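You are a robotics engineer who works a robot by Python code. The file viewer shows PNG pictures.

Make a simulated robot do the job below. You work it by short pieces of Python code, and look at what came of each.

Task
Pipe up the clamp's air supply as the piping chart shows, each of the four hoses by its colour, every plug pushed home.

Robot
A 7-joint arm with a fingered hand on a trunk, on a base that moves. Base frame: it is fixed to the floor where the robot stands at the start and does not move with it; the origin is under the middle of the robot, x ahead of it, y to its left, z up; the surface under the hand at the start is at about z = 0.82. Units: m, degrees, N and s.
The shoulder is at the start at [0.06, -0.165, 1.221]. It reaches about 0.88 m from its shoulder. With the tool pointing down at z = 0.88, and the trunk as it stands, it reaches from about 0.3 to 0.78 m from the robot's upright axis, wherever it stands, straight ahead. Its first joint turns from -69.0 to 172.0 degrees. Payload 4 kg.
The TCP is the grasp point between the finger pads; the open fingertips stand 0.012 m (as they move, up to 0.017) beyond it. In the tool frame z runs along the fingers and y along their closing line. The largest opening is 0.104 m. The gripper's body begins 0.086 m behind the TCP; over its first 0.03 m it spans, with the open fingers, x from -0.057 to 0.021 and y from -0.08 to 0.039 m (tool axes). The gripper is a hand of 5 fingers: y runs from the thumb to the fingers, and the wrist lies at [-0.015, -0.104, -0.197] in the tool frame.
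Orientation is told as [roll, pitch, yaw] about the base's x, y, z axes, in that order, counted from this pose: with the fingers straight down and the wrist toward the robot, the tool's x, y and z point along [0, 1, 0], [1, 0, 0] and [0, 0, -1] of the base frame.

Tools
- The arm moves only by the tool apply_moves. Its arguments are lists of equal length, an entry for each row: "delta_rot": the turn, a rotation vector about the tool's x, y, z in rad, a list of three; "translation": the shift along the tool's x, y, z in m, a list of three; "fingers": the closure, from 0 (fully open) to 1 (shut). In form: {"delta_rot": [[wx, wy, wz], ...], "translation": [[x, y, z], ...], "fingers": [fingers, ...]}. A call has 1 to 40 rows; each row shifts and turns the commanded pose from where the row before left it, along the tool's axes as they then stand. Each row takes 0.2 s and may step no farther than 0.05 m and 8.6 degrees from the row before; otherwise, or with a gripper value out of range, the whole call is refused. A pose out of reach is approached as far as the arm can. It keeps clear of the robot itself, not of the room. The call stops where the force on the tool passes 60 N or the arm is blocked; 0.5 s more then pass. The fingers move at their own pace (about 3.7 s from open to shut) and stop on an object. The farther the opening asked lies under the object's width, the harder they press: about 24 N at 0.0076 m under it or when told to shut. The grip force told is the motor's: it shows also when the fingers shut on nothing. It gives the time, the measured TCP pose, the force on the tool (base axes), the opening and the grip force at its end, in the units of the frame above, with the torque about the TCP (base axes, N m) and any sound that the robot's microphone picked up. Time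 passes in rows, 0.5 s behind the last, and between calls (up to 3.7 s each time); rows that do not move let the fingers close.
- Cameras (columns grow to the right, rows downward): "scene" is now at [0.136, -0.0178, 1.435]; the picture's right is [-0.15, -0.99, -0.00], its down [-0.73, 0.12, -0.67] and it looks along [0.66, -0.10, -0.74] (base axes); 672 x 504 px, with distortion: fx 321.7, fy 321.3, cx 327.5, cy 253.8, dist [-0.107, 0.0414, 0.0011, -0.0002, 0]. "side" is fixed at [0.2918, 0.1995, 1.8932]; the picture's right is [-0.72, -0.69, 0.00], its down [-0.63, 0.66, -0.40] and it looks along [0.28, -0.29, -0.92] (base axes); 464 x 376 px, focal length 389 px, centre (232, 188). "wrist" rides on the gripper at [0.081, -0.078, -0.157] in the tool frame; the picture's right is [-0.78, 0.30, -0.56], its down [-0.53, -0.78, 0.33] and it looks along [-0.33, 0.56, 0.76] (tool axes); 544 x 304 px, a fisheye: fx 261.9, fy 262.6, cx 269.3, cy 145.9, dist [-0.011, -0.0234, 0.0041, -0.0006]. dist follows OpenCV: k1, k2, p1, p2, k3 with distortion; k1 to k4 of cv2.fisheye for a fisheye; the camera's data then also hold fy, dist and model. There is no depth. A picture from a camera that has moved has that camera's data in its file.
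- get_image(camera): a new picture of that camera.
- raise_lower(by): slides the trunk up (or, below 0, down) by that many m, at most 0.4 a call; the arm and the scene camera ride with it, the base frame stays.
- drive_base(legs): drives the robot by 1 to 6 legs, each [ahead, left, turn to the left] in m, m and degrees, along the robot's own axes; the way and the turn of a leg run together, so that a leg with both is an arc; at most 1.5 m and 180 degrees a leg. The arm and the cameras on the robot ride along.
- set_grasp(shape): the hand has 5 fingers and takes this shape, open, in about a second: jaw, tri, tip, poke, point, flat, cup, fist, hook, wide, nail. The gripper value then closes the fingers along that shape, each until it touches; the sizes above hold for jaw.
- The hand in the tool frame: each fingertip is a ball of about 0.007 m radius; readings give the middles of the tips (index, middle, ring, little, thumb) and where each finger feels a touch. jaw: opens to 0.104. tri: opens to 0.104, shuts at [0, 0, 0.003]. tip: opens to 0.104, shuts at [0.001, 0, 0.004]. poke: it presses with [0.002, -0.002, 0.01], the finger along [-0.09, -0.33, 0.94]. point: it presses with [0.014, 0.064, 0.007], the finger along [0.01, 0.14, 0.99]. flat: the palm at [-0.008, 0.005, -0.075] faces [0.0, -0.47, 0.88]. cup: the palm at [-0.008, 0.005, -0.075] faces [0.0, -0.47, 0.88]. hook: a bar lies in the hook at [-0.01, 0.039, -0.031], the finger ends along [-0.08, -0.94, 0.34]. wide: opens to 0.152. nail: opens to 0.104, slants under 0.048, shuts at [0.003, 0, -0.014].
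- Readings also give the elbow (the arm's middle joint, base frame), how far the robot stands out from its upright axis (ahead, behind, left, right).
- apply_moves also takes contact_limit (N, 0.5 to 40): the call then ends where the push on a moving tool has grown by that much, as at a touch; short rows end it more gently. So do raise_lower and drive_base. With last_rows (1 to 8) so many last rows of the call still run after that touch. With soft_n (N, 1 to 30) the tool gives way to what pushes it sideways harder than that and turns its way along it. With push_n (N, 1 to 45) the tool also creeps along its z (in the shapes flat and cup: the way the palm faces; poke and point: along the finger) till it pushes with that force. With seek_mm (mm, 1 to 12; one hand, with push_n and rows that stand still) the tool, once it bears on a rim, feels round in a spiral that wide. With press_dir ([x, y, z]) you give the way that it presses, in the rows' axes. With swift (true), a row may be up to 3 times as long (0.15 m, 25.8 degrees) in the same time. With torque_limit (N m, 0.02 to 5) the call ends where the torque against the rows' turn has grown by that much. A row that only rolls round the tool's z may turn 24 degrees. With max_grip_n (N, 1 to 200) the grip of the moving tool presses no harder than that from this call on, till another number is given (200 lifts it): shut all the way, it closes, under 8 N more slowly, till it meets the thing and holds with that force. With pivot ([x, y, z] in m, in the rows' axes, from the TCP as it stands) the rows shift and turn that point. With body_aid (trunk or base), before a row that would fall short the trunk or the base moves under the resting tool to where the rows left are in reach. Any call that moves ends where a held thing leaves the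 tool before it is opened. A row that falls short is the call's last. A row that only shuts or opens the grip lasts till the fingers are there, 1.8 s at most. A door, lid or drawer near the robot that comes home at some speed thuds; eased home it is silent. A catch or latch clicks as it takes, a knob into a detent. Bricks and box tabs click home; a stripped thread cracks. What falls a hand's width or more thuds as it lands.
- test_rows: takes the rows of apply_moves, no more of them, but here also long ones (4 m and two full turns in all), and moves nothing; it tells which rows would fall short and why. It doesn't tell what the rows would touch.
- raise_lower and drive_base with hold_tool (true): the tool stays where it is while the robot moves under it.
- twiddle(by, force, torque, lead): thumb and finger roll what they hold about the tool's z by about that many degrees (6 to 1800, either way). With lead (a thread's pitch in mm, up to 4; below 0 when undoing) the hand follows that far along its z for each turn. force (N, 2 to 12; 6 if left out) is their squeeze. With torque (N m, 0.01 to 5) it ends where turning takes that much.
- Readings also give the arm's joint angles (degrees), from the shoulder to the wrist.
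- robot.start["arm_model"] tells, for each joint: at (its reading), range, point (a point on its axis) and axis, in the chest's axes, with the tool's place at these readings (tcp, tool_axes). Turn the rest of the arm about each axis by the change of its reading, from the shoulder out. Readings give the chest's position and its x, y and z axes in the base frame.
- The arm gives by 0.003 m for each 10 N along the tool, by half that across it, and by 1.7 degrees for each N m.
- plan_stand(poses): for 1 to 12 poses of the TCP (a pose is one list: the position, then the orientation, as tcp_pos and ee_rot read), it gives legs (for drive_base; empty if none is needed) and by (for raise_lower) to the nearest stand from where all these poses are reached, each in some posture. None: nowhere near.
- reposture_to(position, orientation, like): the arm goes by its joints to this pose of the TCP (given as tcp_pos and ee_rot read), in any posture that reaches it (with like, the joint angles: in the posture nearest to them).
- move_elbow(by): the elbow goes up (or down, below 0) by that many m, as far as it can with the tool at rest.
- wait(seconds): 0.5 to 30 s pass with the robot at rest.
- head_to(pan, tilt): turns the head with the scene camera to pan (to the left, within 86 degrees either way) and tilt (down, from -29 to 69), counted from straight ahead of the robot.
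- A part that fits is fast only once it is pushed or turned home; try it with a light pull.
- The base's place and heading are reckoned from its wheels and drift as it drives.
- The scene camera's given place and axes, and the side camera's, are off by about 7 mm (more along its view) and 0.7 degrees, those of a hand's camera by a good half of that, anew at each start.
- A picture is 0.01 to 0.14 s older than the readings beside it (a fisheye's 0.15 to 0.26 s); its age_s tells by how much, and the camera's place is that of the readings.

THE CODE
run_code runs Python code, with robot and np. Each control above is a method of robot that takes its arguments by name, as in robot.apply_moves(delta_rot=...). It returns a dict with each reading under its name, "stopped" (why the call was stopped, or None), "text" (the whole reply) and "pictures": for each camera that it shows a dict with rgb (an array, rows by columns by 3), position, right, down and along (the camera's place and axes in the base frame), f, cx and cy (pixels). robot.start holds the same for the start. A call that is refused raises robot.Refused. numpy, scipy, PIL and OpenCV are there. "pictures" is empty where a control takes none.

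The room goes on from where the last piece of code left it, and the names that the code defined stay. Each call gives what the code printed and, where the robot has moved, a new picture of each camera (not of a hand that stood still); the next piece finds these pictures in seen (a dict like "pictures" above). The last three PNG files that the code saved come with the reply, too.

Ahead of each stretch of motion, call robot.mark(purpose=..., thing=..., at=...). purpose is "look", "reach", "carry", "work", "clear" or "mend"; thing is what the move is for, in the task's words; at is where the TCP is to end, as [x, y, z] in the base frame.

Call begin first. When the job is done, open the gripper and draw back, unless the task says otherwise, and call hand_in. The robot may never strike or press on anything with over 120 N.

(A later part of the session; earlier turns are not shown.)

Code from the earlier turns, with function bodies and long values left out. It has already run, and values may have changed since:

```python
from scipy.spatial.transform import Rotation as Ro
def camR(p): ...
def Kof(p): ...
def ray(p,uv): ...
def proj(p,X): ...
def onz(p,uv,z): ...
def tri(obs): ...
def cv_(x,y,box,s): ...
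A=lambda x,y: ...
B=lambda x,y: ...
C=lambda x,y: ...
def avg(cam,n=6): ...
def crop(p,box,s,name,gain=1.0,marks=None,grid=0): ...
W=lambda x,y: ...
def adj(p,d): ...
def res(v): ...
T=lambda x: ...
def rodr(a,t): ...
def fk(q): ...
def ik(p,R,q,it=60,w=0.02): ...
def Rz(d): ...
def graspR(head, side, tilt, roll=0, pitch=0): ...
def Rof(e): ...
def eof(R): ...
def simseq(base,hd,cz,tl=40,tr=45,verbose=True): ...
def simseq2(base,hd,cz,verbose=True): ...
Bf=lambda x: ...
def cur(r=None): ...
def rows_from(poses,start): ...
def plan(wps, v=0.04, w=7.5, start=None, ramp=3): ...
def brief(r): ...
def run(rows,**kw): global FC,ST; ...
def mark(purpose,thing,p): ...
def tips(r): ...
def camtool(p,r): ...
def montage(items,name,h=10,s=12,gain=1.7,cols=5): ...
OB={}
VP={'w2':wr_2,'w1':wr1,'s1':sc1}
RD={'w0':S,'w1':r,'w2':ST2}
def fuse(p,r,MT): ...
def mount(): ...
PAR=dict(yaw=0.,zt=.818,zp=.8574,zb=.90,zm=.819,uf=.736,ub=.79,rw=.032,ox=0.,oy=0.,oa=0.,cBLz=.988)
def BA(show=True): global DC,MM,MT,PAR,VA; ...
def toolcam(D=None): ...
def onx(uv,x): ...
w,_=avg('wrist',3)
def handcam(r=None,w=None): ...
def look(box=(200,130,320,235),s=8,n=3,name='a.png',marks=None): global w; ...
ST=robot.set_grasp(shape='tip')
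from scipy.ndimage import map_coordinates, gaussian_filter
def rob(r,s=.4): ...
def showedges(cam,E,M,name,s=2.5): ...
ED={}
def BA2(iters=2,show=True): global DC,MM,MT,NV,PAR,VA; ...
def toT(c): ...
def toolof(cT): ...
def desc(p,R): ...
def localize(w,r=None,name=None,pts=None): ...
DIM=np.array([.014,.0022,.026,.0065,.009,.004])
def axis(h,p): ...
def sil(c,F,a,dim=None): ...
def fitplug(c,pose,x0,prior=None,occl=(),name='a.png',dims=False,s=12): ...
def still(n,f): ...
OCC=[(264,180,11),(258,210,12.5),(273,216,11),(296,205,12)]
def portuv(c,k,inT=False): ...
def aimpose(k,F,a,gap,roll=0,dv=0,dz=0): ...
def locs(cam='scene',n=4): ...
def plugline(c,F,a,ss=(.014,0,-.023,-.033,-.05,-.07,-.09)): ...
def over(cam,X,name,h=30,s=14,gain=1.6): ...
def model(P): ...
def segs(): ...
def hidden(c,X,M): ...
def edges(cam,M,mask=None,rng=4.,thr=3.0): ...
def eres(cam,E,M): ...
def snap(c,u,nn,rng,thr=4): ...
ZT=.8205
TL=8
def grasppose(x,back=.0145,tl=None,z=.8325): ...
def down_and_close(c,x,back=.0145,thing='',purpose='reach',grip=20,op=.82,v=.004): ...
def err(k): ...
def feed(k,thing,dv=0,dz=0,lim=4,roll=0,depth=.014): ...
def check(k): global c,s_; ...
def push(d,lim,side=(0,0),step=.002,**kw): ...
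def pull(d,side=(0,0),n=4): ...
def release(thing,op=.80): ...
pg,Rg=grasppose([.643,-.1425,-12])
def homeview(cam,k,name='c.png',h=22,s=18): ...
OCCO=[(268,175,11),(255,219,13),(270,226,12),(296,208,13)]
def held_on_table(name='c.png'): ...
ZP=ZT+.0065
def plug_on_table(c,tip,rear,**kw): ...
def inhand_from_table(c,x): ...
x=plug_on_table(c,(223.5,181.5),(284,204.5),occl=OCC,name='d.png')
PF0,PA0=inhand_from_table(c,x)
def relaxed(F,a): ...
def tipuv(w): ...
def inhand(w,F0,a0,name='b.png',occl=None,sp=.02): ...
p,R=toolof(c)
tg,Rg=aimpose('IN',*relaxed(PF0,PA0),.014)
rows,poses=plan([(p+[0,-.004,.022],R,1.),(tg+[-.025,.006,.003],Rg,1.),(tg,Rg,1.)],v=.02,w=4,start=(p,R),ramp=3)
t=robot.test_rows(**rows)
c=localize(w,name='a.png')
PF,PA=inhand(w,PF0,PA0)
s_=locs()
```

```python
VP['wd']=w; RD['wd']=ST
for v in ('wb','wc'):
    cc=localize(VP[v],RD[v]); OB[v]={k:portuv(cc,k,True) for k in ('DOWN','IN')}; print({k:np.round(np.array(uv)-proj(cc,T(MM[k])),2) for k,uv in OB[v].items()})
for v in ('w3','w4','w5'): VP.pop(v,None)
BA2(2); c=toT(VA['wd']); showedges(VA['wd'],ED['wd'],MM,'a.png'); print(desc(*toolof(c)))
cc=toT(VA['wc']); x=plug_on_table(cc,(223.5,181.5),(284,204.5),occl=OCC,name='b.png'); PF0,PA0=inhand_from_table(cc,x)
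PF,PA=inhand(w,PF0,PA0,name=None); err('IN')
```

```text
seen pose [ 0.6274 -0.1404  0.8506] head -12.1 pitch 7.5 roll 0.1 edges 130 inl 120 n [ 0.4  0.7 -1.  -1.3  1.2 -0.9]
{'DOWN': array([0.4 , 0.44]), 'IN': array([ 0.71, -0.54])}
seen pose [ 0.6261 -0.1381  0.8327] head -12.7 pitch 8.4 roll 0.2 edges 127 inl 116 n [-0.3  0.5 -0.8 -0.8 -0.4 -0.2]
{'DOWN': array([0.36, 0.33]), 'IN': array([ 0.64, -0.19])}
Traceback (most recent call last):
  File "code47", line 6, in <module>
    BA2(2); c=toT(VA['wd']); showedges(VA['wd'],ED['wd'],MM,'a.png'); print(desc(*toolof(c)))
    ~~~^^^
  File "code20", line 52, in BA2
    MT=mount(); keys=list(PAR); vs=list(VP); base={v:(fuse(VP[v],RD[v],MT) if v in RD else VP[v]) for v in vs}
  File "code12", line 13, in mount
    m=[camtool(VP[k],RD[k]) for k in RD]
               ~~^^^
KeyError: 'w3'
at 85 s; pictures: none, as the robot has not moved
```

```python
for v in ('w3','w4','w5'): RD.pop(v,None)
BA2(2); c=toT(VA['wd']); showedges(VA['wd'],ED['wd'],MM,'a.png'); print(desc(*toolof(c)))
cc=toT(VA['wc']); x=plug_on_table(cc,(223.5,181.5),(284,204.5),occl=OCC,name='b.png'); PF0,PA0=inhand_from_table(cc,x)
PF,PA=inhand(w,PF0,PA0,name=None); err('IN')
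```

```text
cost 190.8234146833837 3554
{'yaw': (-0.0025, 1.5), 'zt': (0.8203, 0.7), 'zp': (0.8591, 0.7), 'zb': (0.9036, 0.7), 'zm': (0.8189, 0.7), 'uf': (0.7363, 0.4), 'ub': (0.7907, 0.5), 'rw': (0.0342, 0.1), 'ox': (0.0051, 1.1), 'oy': (0.0022, 1.3), 'oa': (-0.0001, 1.7), 'cBLz': (0.9894, 1.1), 'vOUT': (0.3096, 0.6), 'vP': (0.2026, 0.5), 'vA': (0.1604, 0.5), 'vB': (0.1185, 0.5), 'vC': (0.0766, 0.5), 'vUP': (-0.0256, 0.5), 'vDOWN': (-0.1255, 0.5), 'vIN': (-0.2308, 0.6), 'yLu': (0.7068, 0.7), 'yLv': (0.3438, 0.7), 'yRu': (0.7064, 1.1), 'yRv': (-0.2876, 1.2), 'wLu': (0.5585, 0.6), 'wLv': (0.4675, 0.8), 'wRu': (0.5351, 0.9), 'wRv': (-0.1659, 1.0), 'bLu': (0.4871, 0.7), 'bLv': (0.2086, 0.8), 'bRu': (0.4148, 1.4), 'bRv': (-0.4213, 1.7), 'rLu': (0.3975, 0.7), 'rLv': (0.3425, 0.8), 'rRu': (0.3967, 0.7), 'rRv': (-0.2925, 1.0), 'mu0': (0.376, 0.4), 'mu1': (0.6558, 0.4), 'mv0': (-0.3807, 0.8), 'mv1': (0.4594, 0.7), 'cBLu': (0.8563, 1.3), 'cBLv': (0.2904, 0.8), 'vw': (0.0264, 0.2), 'kw': (0.0248, 0.2), 'iw': (0.0371, 0.2), 'su0': (0.7435, 0.5), 'su1': (0.7823, 0.5), 'sz': (0.9338, 0.8), 'sw': (0.0138, 0.3), 'rho': (0.0008, 0.3), 'rhos': (0.0012, 1.0)}
[[ 0.0018  0.002  -0.0015 -0.0051 -0.0047 -0.0002]
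 [ 0.0004 -0.0005 -0.0036  0.0003  0.0041 -0.0038]
 [ 0.0018 -0.0013 -0.0045 -0.0022  0.0033  0.0031]]
{'w2': array([-0.5, -0.7,  0. , -0.3, -0.3, -1. ]), 'w1': array([ 0.4,  0.1, -0.4,  0.3, -0.2, -0.4]), 's1': array([0.3, 0.1, 0.1, 0.1, 0.4, 0.1]), 's0': array([-0.2, -0. , -0.2, -0.6, -0.7, -0.2]), 'd0': array([ 0. , -0. , -0. ,  0. ,  0.3, -0.3]), 'w0': array([ 0.4, -0.1, -0.2,  0.8, -0.9,  1.7]), 'w6': array([ 0. ,  0. , -1. , -0.4, -0.2, -0.1]), 'w7': array([ 0. ,  0.2,  0.7, -0.4,  0. , -0.9]), 'w8': array([ 0.8, -0. ,  0.9, -0.5,  1.8, -0.4]), 'w9': array([-0.3,  0.1, -0.2, -0.3, -0.5,  2.4]), 'wa': array([-0.2,  0.4,  0.1,  0.4, -0.8,  1.7]), 'wb': array([-0.5, -0. , -0.4, -1.4,  1.9, -0.9]), 'wc': array([-0.8, -0.1, -0.3, -0.1, -0.6,  0.3]), 'wd': array([ 1.3,  0.7,  0.3, -0. ,  1. , -1.7])}
[ 0.69   -0.2318  0.8644] head -1.8 pitch 8.3 roll 0.0
plug front u,v,head [  0.6438  -0.1404 -10.8532]
in hand: front [ 0.016  -0.0023  0.0077] axis [ 0.9888 -0.0314  0.1462] at x=0 [ 0.     -0.0018  0.0053]
shift mm [-0.12 -0.32  0.07] pitch/yaw deg [-0.3  1.1] front [ 0.0159 -0.0023  0.0078] axis [ 0.9883 -0.0129  0.1519] tip [ 0.0297 -0.0025  0.01  ]
tip-port mm [-14.52   0.57  -0.23] plug head -1.0 pitch -0.4
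at 85 s; pictures: a.png, b.png
```

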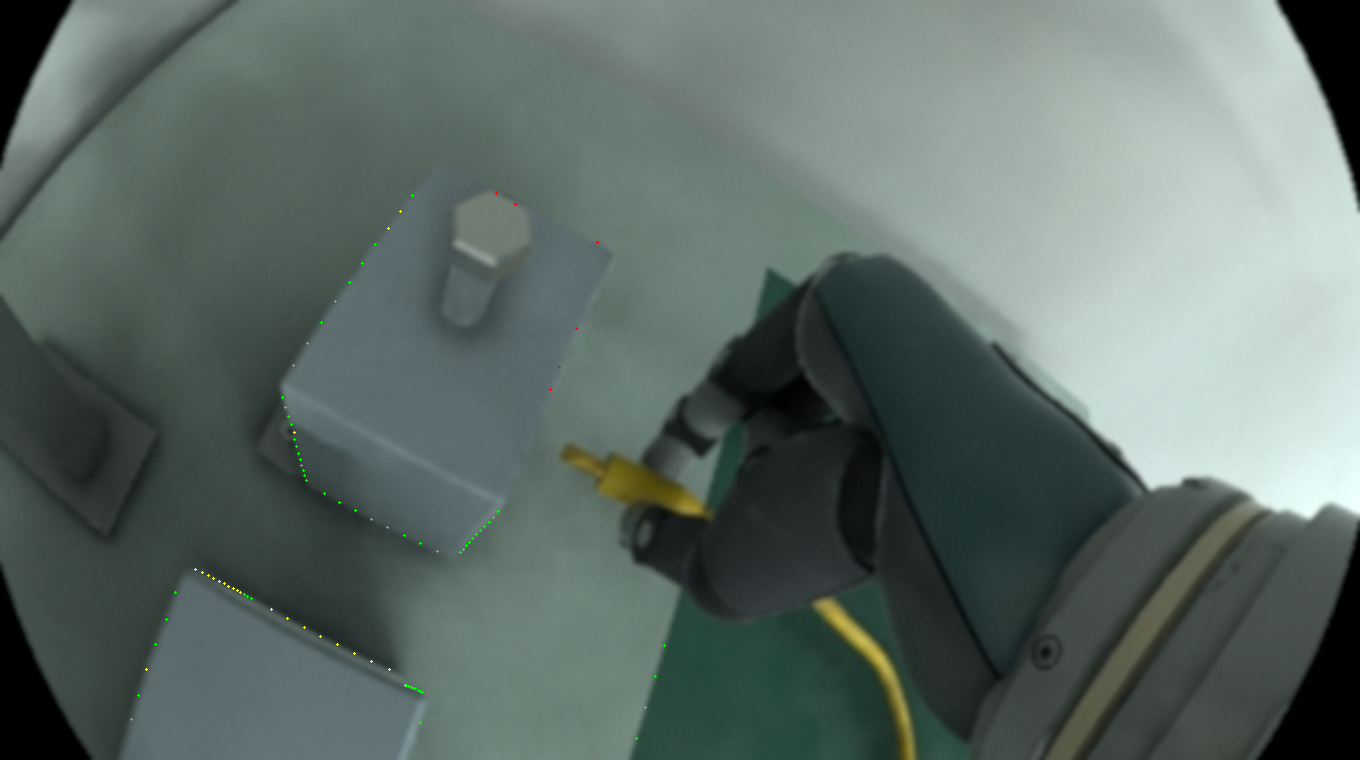

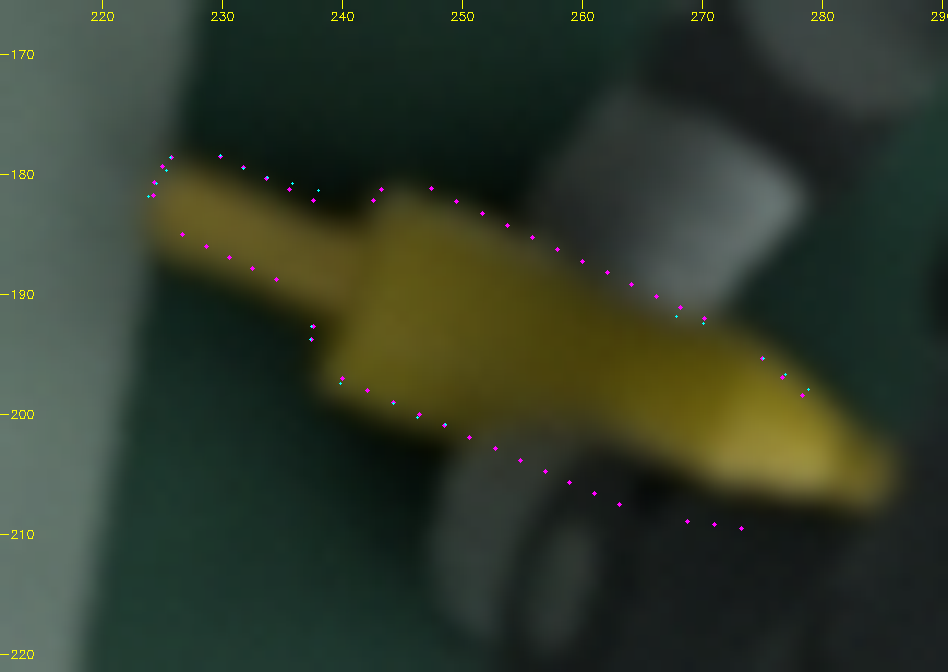

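```python
def insert(k,thing,dv=0,dz=0,roll=0):
    global c
    feed(k,thing,dv,dz,lim=3.5,roll=roll,depth=.005)
    look((190,130,320,240),7); c=localize(w); e=err(k)
    if ST['stopped'] or e[0]<3.2 or T(ST['contact_force'])[0]<-3:
        print('NOT SURE IT ENTERED'); check(k); return False
    push(.0185,24,step=.003,max_grip_n=24); check(k); return 'snap' in ST['text']
insert('IN','yellow hose, plug into wiper IN')
```

```text
rows 7
stopped: stopped in row 7: the force on the tool changed by as much as was asked; the commanded pose now lies on the row's line, as far along as the tool got | T [ 0.7024 -0.2344  0.8638] head -1.3 pitch 8.3 roll -0.0 F [-3.   1.1 -1. ]
  clock: 86.4 | wrist_torque: [0.0, -0.02, -0.03] | grip_width: 0.008 | gripper_force: 19.9 | fingertips: [[0.0008, 0.01, 0.0041], [-0.0083, -0.0016, -0.058], [-0.0245, -0.0042, -0.0656], [-0.0366, -0.0046, -0.0703], [-0.0005, -0.0111, 0.0016]] | touch: [[0.0006, 0.0061, 0.0035], -, -, -, [-0.0003, -0.0071, 0.0031]] | joint angles: [88.0, 73.7, -116.8, 78.0, -124.8, 70.5, -55.1] | elbow: [0.3396, -0.2378, 1.207] | joints allow a turn about the tool's z of: [70.0, -70.0] | chest position: [0.1704, 0.2424, 1.2215] | stopped in row 7: the force on the tool changed by as much as was asked; the commanded pose now lies on the row's line, as far along as the tool got
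seen pose [ 0.7047 -0.2351  0.8638] head -1.4 pitch 8.4 roll -0.0 edges 87 inl 55 n [-1.2 -1.7 -0.1  0.8 -0.9  0.7]
tip-port mm [ 0.18 -2.5  -0.77] plug head -0.6 pitch -0.3
NOT SURE IT ENTERED
seen pose [ 0.7047 -0.235   0.8638] head -1.4 pitch 8.4 roll -0.0 edges 83 inl 49 n [-1.2 -1.6 -0.1  0.8 -0.8  0.7]
tip-port mm [ 0.16 -2.45 -0.74] plug head -0.6 pitch -0.3
at 86 s; pictures: scene, wrist, side, a.png, c.png
```

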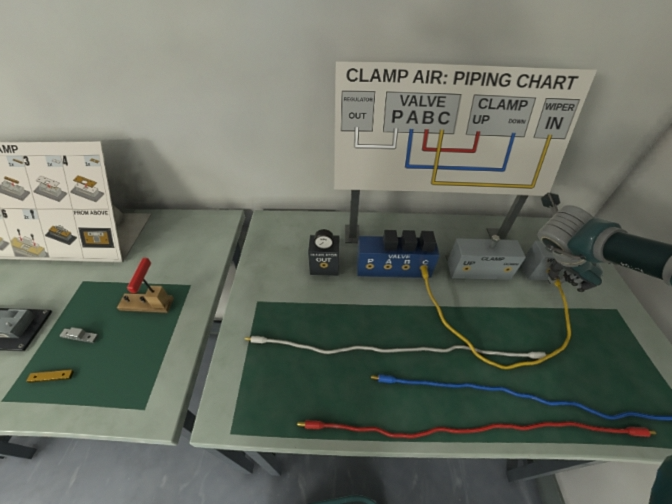

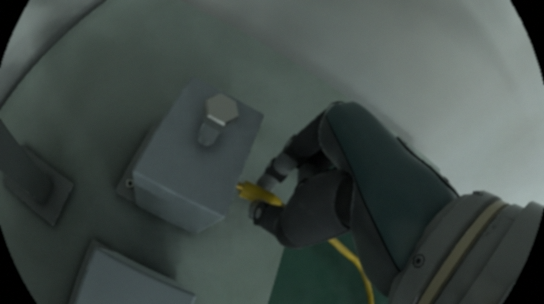

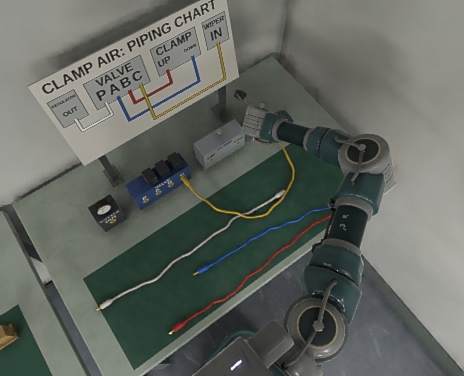

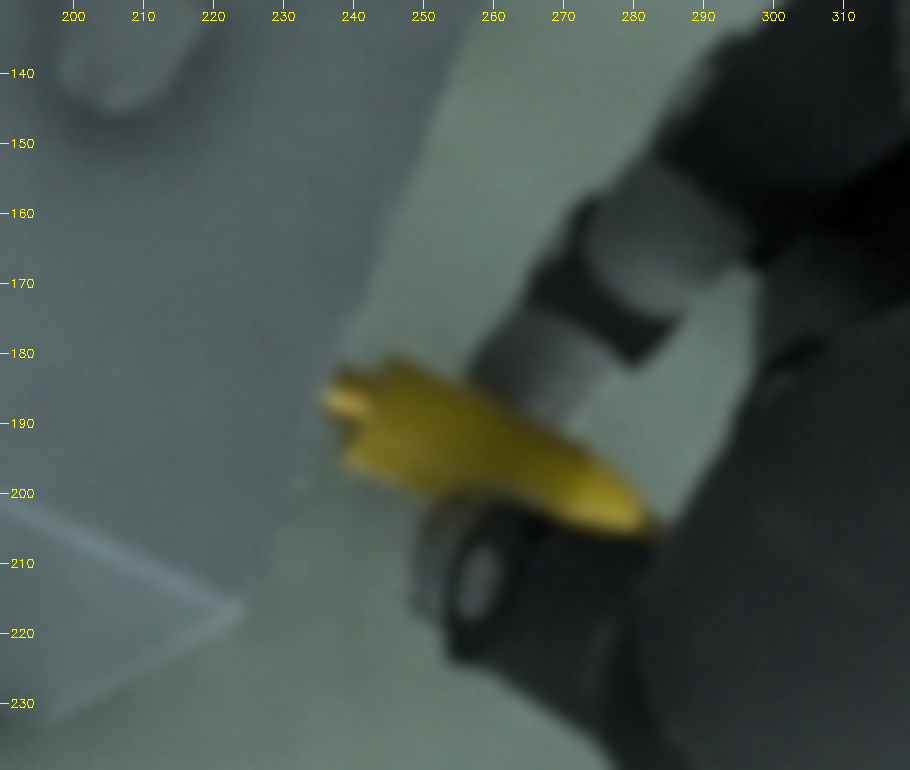

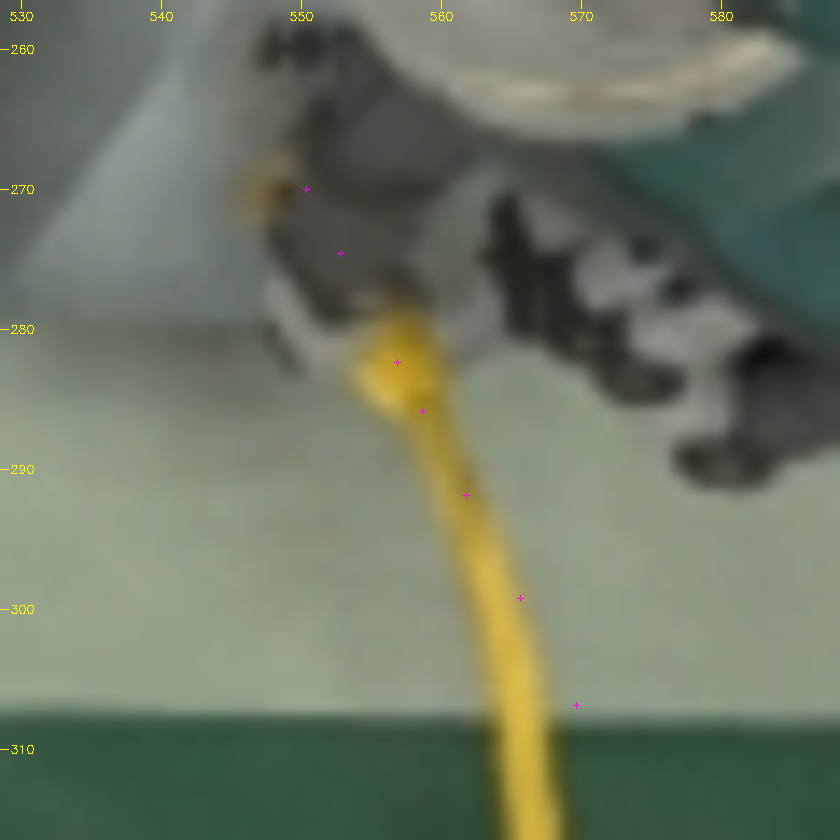

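```python
def nudge(d,n=2):
    p,R=toolof(c); dr,tr=rows_from([(p+np.array(x),R) for x in d],(p,R)); return run(dict(delta_rot=dr,translation=tr,fingers=[1.]*len(d)))
mark('mend','yellow hose, plug into wiper IN',toolof(c)[0]+[-.002,.002,.0006])
nudge([(-.003,.0003,0),(-.0035,.0022,.0007)]); check('IN')
```

```text
stopped: None | T [ 0.7003 -0.2308  0.8643] head -1.4 pitch 8.5 roll -0.0 F [ 0.3 -0.8 -0.9]
  clock: 87.2 | wrist_torque: [-0.02, 0.01, 0.01] | grip_width: 0.008 | gripper_force: 20.0 | fingertips: [[0.0008, 0.01, 0.0041], [-0.0083, -0.0016, -0.058], [-0.0245, -0.0042, -0.0656], [-0.0366, -0.0046, -0.0703], [-0.0005, -0.0116, 0.0014]] | touch: [[0.0013, 0.0064, 0.004], -, -, -, [-0.0006, -0.0071, 0.0032]] | joint angles: [88.2, 74.4, -116.7, 79.5, -125.4, 71.0, -54.4] | elbow: [0.338, -0.2384, 1.2106] | joints allow a turn about the tool's z of: [80.0, -70.0] | chest position: [0.1708, 0.2424, 1.2215]
seen pose [ 0.7023 -0.2325  0.8644] head -1.3 pitch 8.6 roll -0.1 edges 94 inl 52 n [-1.3 -2.3  0.5  1.8 -1.   0.8]
tip-port mm [-2.22  0.06 -0.08] plug head -0.6 pitch -0.2
at 87 s; pictures: scene, wrist, side, a.png, c.png
```

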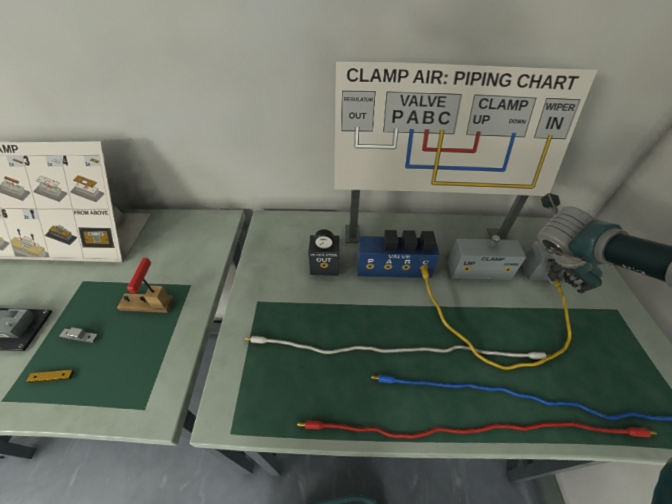

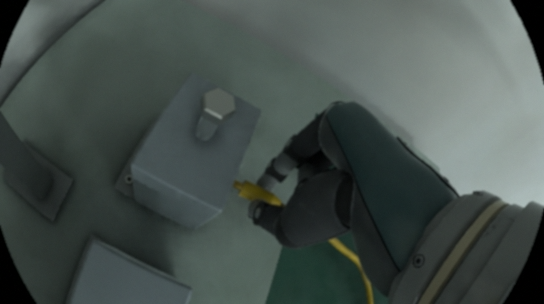

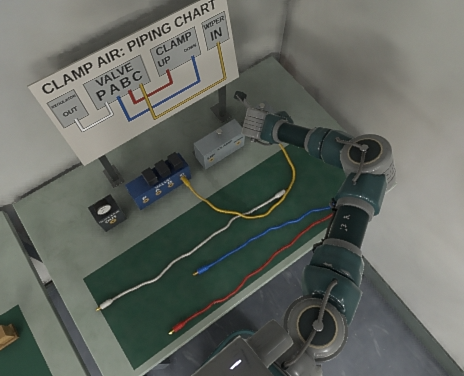

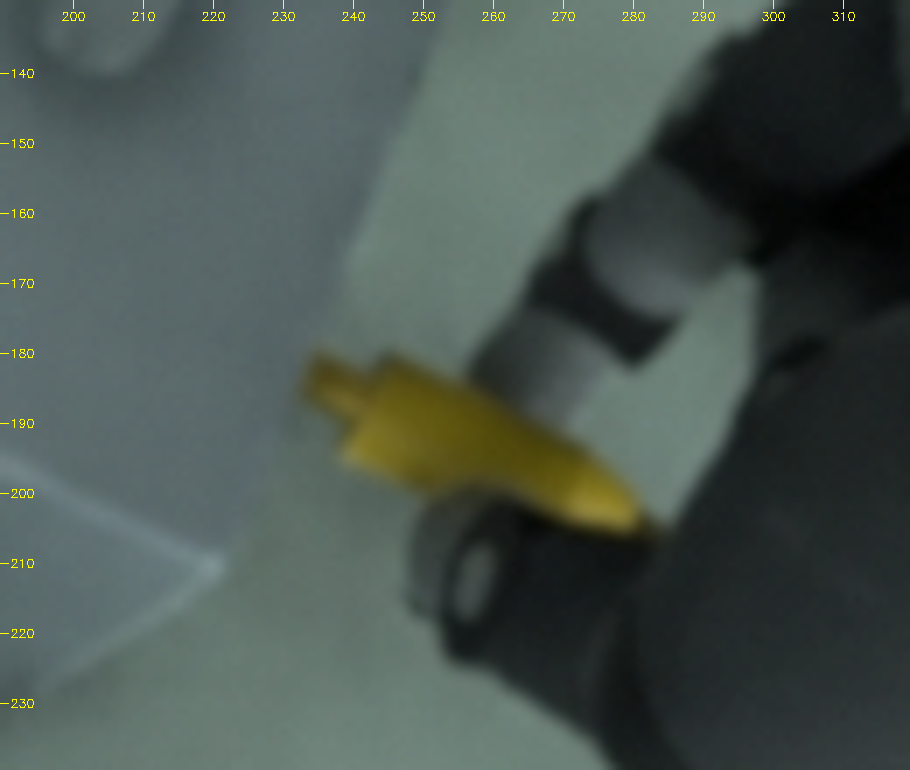

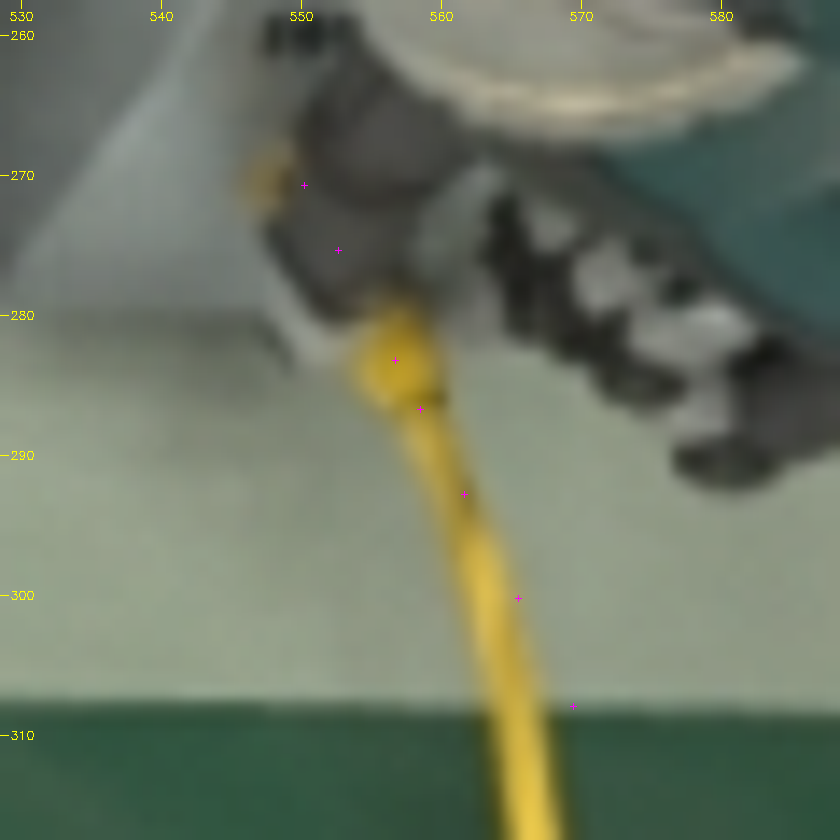

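```python
def enter(k,thing,side=(0,0),e=None):
    global c
    e=err(k) if e is None else e
    mark('work',thing,toolof(c)[0]+[.0135-e[0]/1000,*side])
    push(.005-e[0]/1000,3.5,side=side,step=.0018)
    look((190,130,320,240),7); c=localize(w); e=err(k)
    if e[0]<2.8 or T(ST['contact_force'])[0]<-3.2:
        print('NOT SURE IT ENTERED'); check(k); return False
    push(.0235-e[0]/1000,24,step=.003,max_grip_n=24); check(k); return 'snap' in ST['text']
print(enter('IN','yellow hose, plug into wiper IN',side=(.001,0)))
```

```text
tip-port mm [-2.22  0.06 -0.08] plug head -0.6 pitch -0.2
stopped: None | T [ 0.7062 -0.2301  0.8638] head -1.5 pitch 8.4 roll 0.0 F [-2.7  0.   1.2]
  clock: 88.6 | wrist_torque: [-0.05, 0.03, 0.01] | grip_width: 0.008 | gripper_force: 19.9 | fingertips: [[0.0008, 0.01, 0.0041], [-0.0083, -0.0016, -0.058], [-0.0245, -0.0042, -0.0656], [-0.0366, -0.0046, -0.0703], [-0.0005, -0.0116, 0.0014]] | touch: [[0.0005, 0.0061, 0.0038], -, -, -, [0.0001, -0.0072, 0.003]] | joint angles: [87.7, 73.2, -116.5, 77.9, -124.8, 70.7, -54.8] | elbow: [0.343, -0.2344, 1.2063] | joints allow a turn about the tool's z of: [70.0, -70.0] | chest position: [0.1704, 0.2426, 1.2215]
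seen pose [ 0.7073 -0.2308  0.8648] head -1.4 pitch 8.4 roll -0.0 edges 93 inl 55 n [-0.3 -1.2 -0.6  0.9 -0.2 -0.2]
tip-port mm [2.77 1.69 0.28] plug head -0.7 pitch -0.3
NOT SURE IT ENTERED
seen pose [ 0.7073 -0.2308  0.8648] head -1.4 pitch 8.4 roll -0.0 edges 95 inl 53 n [-0.3 -1.2 -0.6  0.9 -0.2 -0. ]
tip-port mm [2.79 1.69 0.31] plug head -0.7 pitch -0.3
False
at 89 s; pictures: scene, wrist, side, a.png, c.png
```

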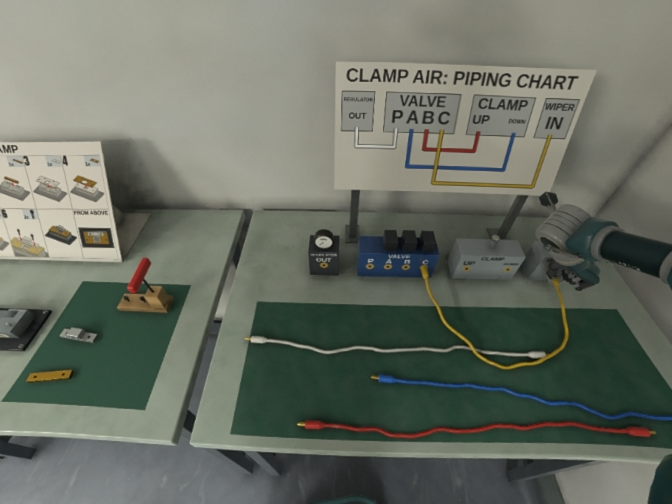

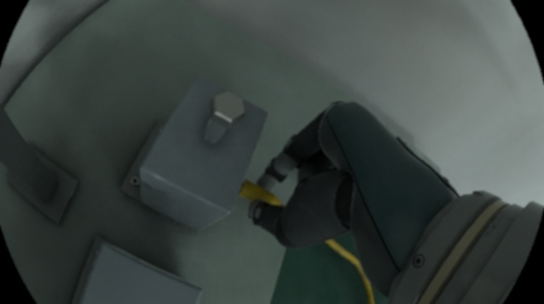

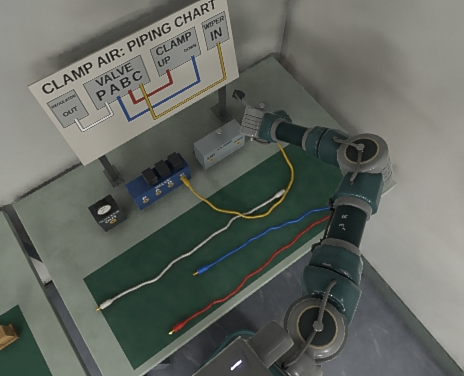

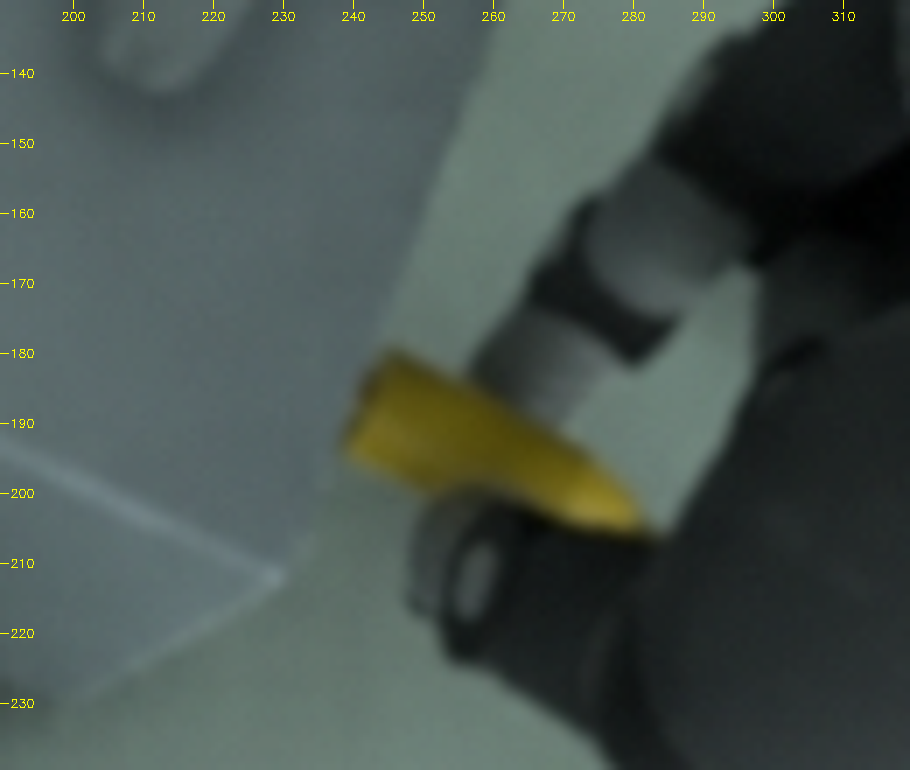

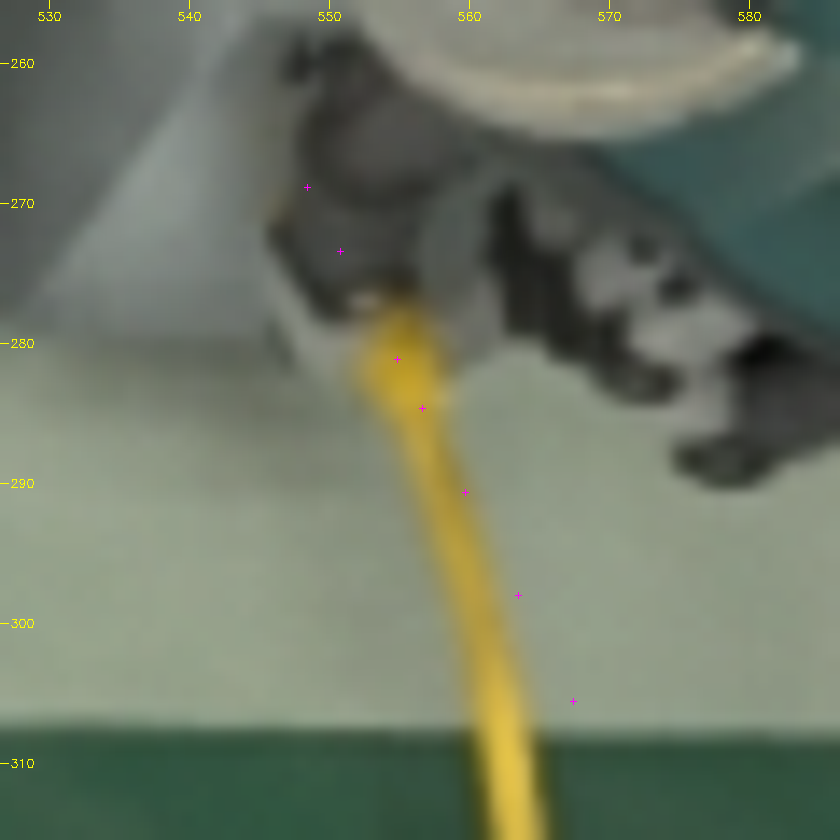

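```python
push(.006,7,side=(-.0016,0),step=.002,max_grip_n=24); check('IN')
```

```text
stopped: None | T [ 0.7102 -0.2339  0.8648] head -1.3 pitch 8.3 roll -0.0 F [-3.6 -0.7 -0.4]
  clock: 89.7 | wrist_torque: [-0.01, 0.0, -0.03] | grip_width: 0.0074 | gripper_force: 24.2 | fingertips: [[0.0008, 0.01, 0.0041], [-0.0083, -0.0016, -0.058], [-0.0245, -0.0042, -0.0656], [-0.0366, -0.0046, -0.0703], [-0.0014, -0.0107, 0.002]] | touch: [[0.0011, 0.006, 0.0044], -, -, -, [-0.0007, -0.0065, 0.0028]] | joint angles: [87.6, 72.4, -116.3, 76.3, -124.2, 70.4, -55.7] | elbow: [0.3529, -0.2355, 1.2065] | joints allow a turn about the tool's z of: [70.0, -70.0] | chest position: [0.1706, 0.2435, 1.2221]
seen pose [ 0.7113 -0.2335  0.8644] head -1.3 pitch 8.3 roll -0.0 edges 74 inl 56 n [-0.4 -0.9  0.3  0.4  0.3  0.1]
tip-port mm [ 6.72 -0.93 -0.26] plug head -0.6 pitch -0.5
at 90 s; pictures: scene, wrist, side, a.png, c.png
```

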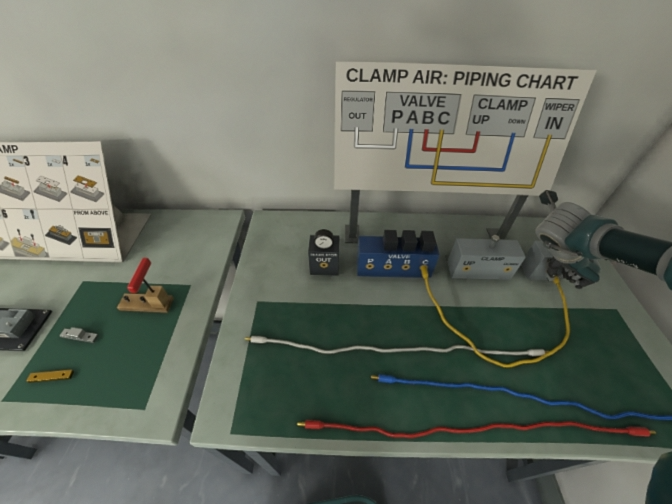

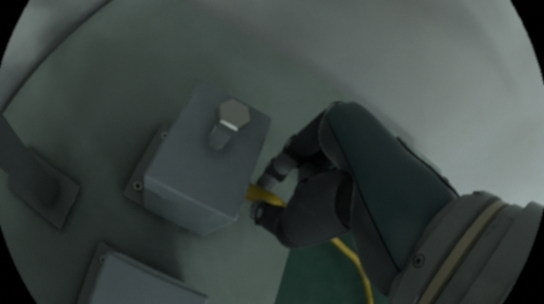

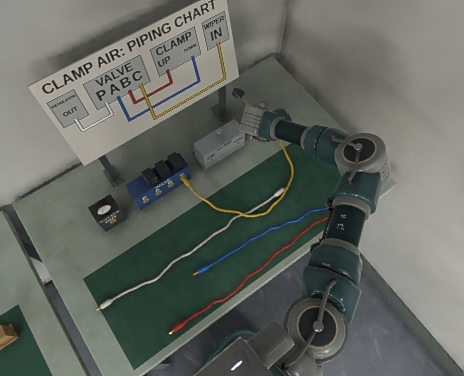

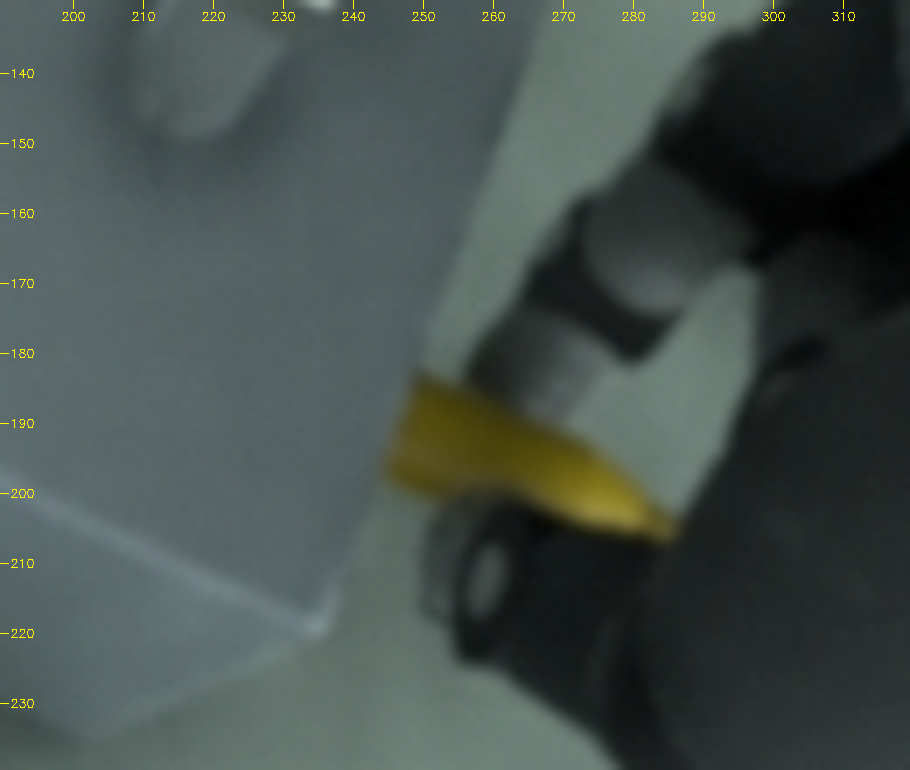

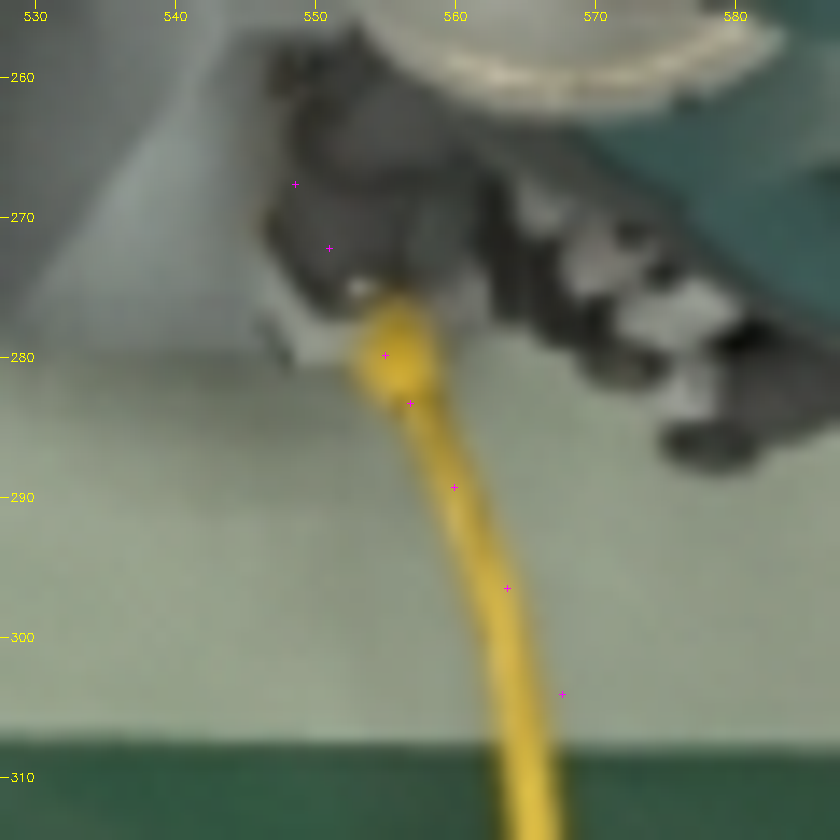

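```python
def press(d,side=(0,0),lim=22,step=.003):
    p,R=toolof(c); nrm=axis(np.degrees(PAR['yaw']),0); n=int(np.ceil(abs(d)/step))
    dr,tr=rows_from([(p+(nrm*d+np.array([0,*side]))*(i+1)/n,R) for i in range(n)],(p,R))
    return run(dict(delta_rot=dr,translation=tr,fingers=[1.]*n),contact_limit=lim,max_grip_n=24)
press(.015,(.002,0)); check('IN')
```

```text
stopped: None | T [ 0.7185 -0.2333  0.8638] head -1.5 pitch 8.2 roll -0.2 F [-18.5   0.5   2.2]
  clock: 91.3 | wrist_torque: [0.01, 0.09, -0.15] | grip_width: 0.0071 | gripper_force: 23.9 | fingertips: [[0.0008, 0.01, 0.0041], [-0.0081, -0.0029, -0.0581], [-0.0245, -0.0042, -0.0656], [-0.0366, -0.0046, -0.0703], [-0.0049, -0.0103, 0.0023]] | touch: [[0.0015, 0.0057, 0.0032], -, -, -, [-0.0054, -0.0066, 0.0029]] | joint angles: [86.8, 70.4, -116.0, 73.2, -123.0, 69.8, -56.7] | elbow: [0.3583, -0.229, 1.2073] | joints allow a turn about the tool's z of: [60.0, -70.0] | chest position: [0.168, 0.2433, 1.222]
seen pose [ 0.7181 -0.2332  0.864 ] head -1.5 pitch 8.1 roll -0.1 edges 70 inl 56 n [-0.  -0.3 -0.4  0.1  0.1 -0.6]
tip-port mm [13.57 -0.65 -0.72] plug head -0.7 pitch -0.6
at 91 s; pictures: scene, wrist, side, a.png, c.png
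```

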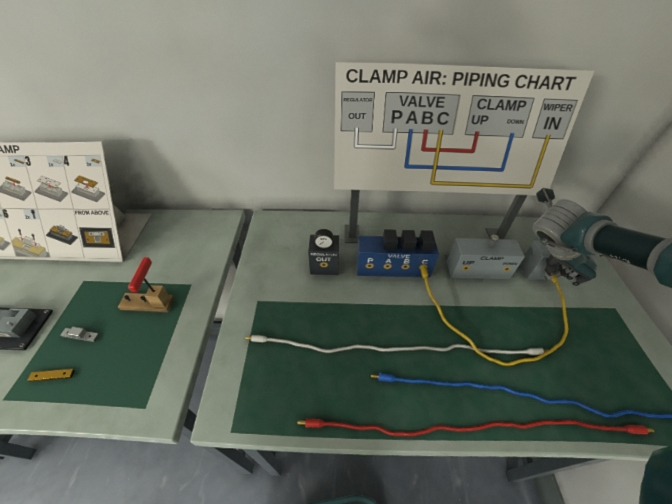

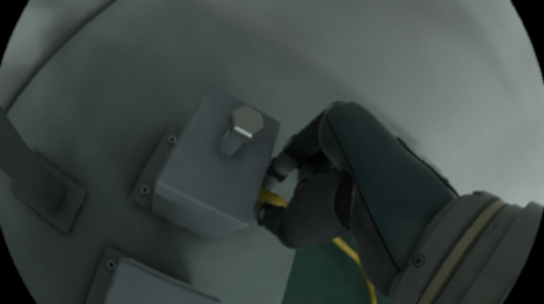

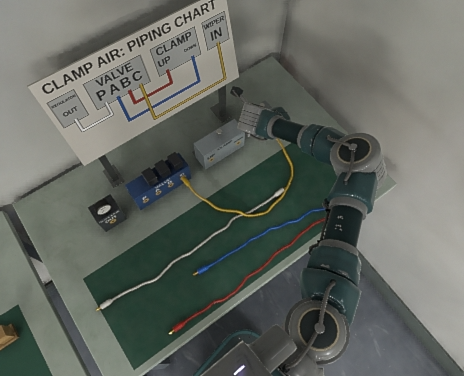

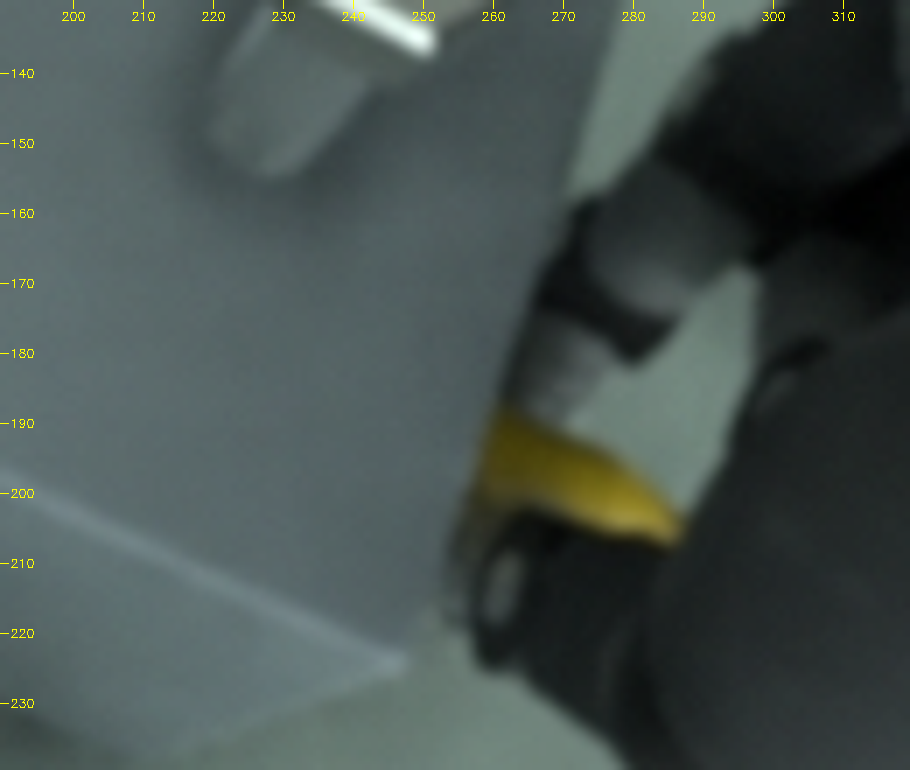

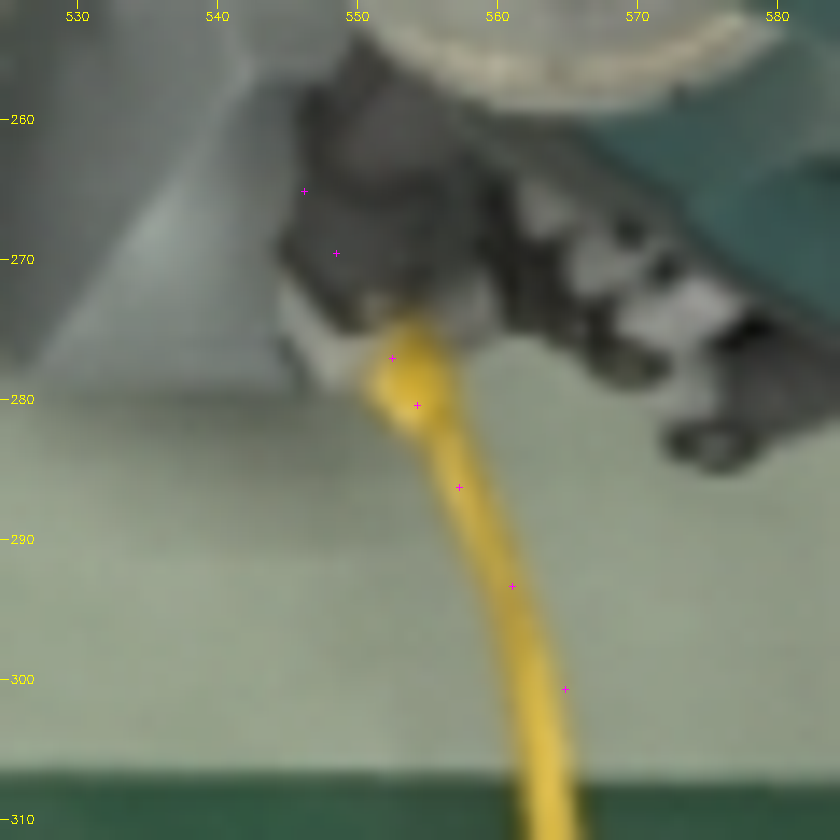

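```python
press(.0055,(.001,.0005),lim=14,step=.003); check('IN')
```

```text
stopped: None | T [ 0.7224 -0.2333  0.8654] head -1.8 pitch 8.2 roll -0.2 F [-20.9  -0.9   0.8]
  clock: 92.1 | wrist_torque: [0.03, 0.07, -0.18] | grip_width: 0.007 | gripper_force: 24.1 | fingertips: [[0.0008, 0.01, 0.0041], [-0.0081, -0.0029, -0.0581], [-0.0245, -0.0042, -0.0656], [-0.0366, -0.0046, -0.0703], [-0.0091, -0.0105, 0.0002]] | touch: [[0.0014, 0.0067, 0.0042], -, -, -, [-0.0087, -0.0062, 0.002]] | joint angles: [86.6, 69.5, -115.7, 71.9, -122.5, 69.9, -57.2] | elbow: [0.3638, -0.2267, 1.2066] | joints allow a turn about the tool's z of: [60.0, -70.0] | chest position: [0.1676, 0.2433, 1.222]
seen pose [ 0.7229 -0.2329  0.8648] head -1.7 pitch 8.1 roll -0.2 edges 66 inl 58 n [-0.3  0.1 -0.3 -0.1 -0.5 -0.6]
tip-port mm [18.33 -0.61  0.07] plug head -1.0 pitch -0.6
at 92 s; pictures: scene, wrist, side, a.png, c.png
```

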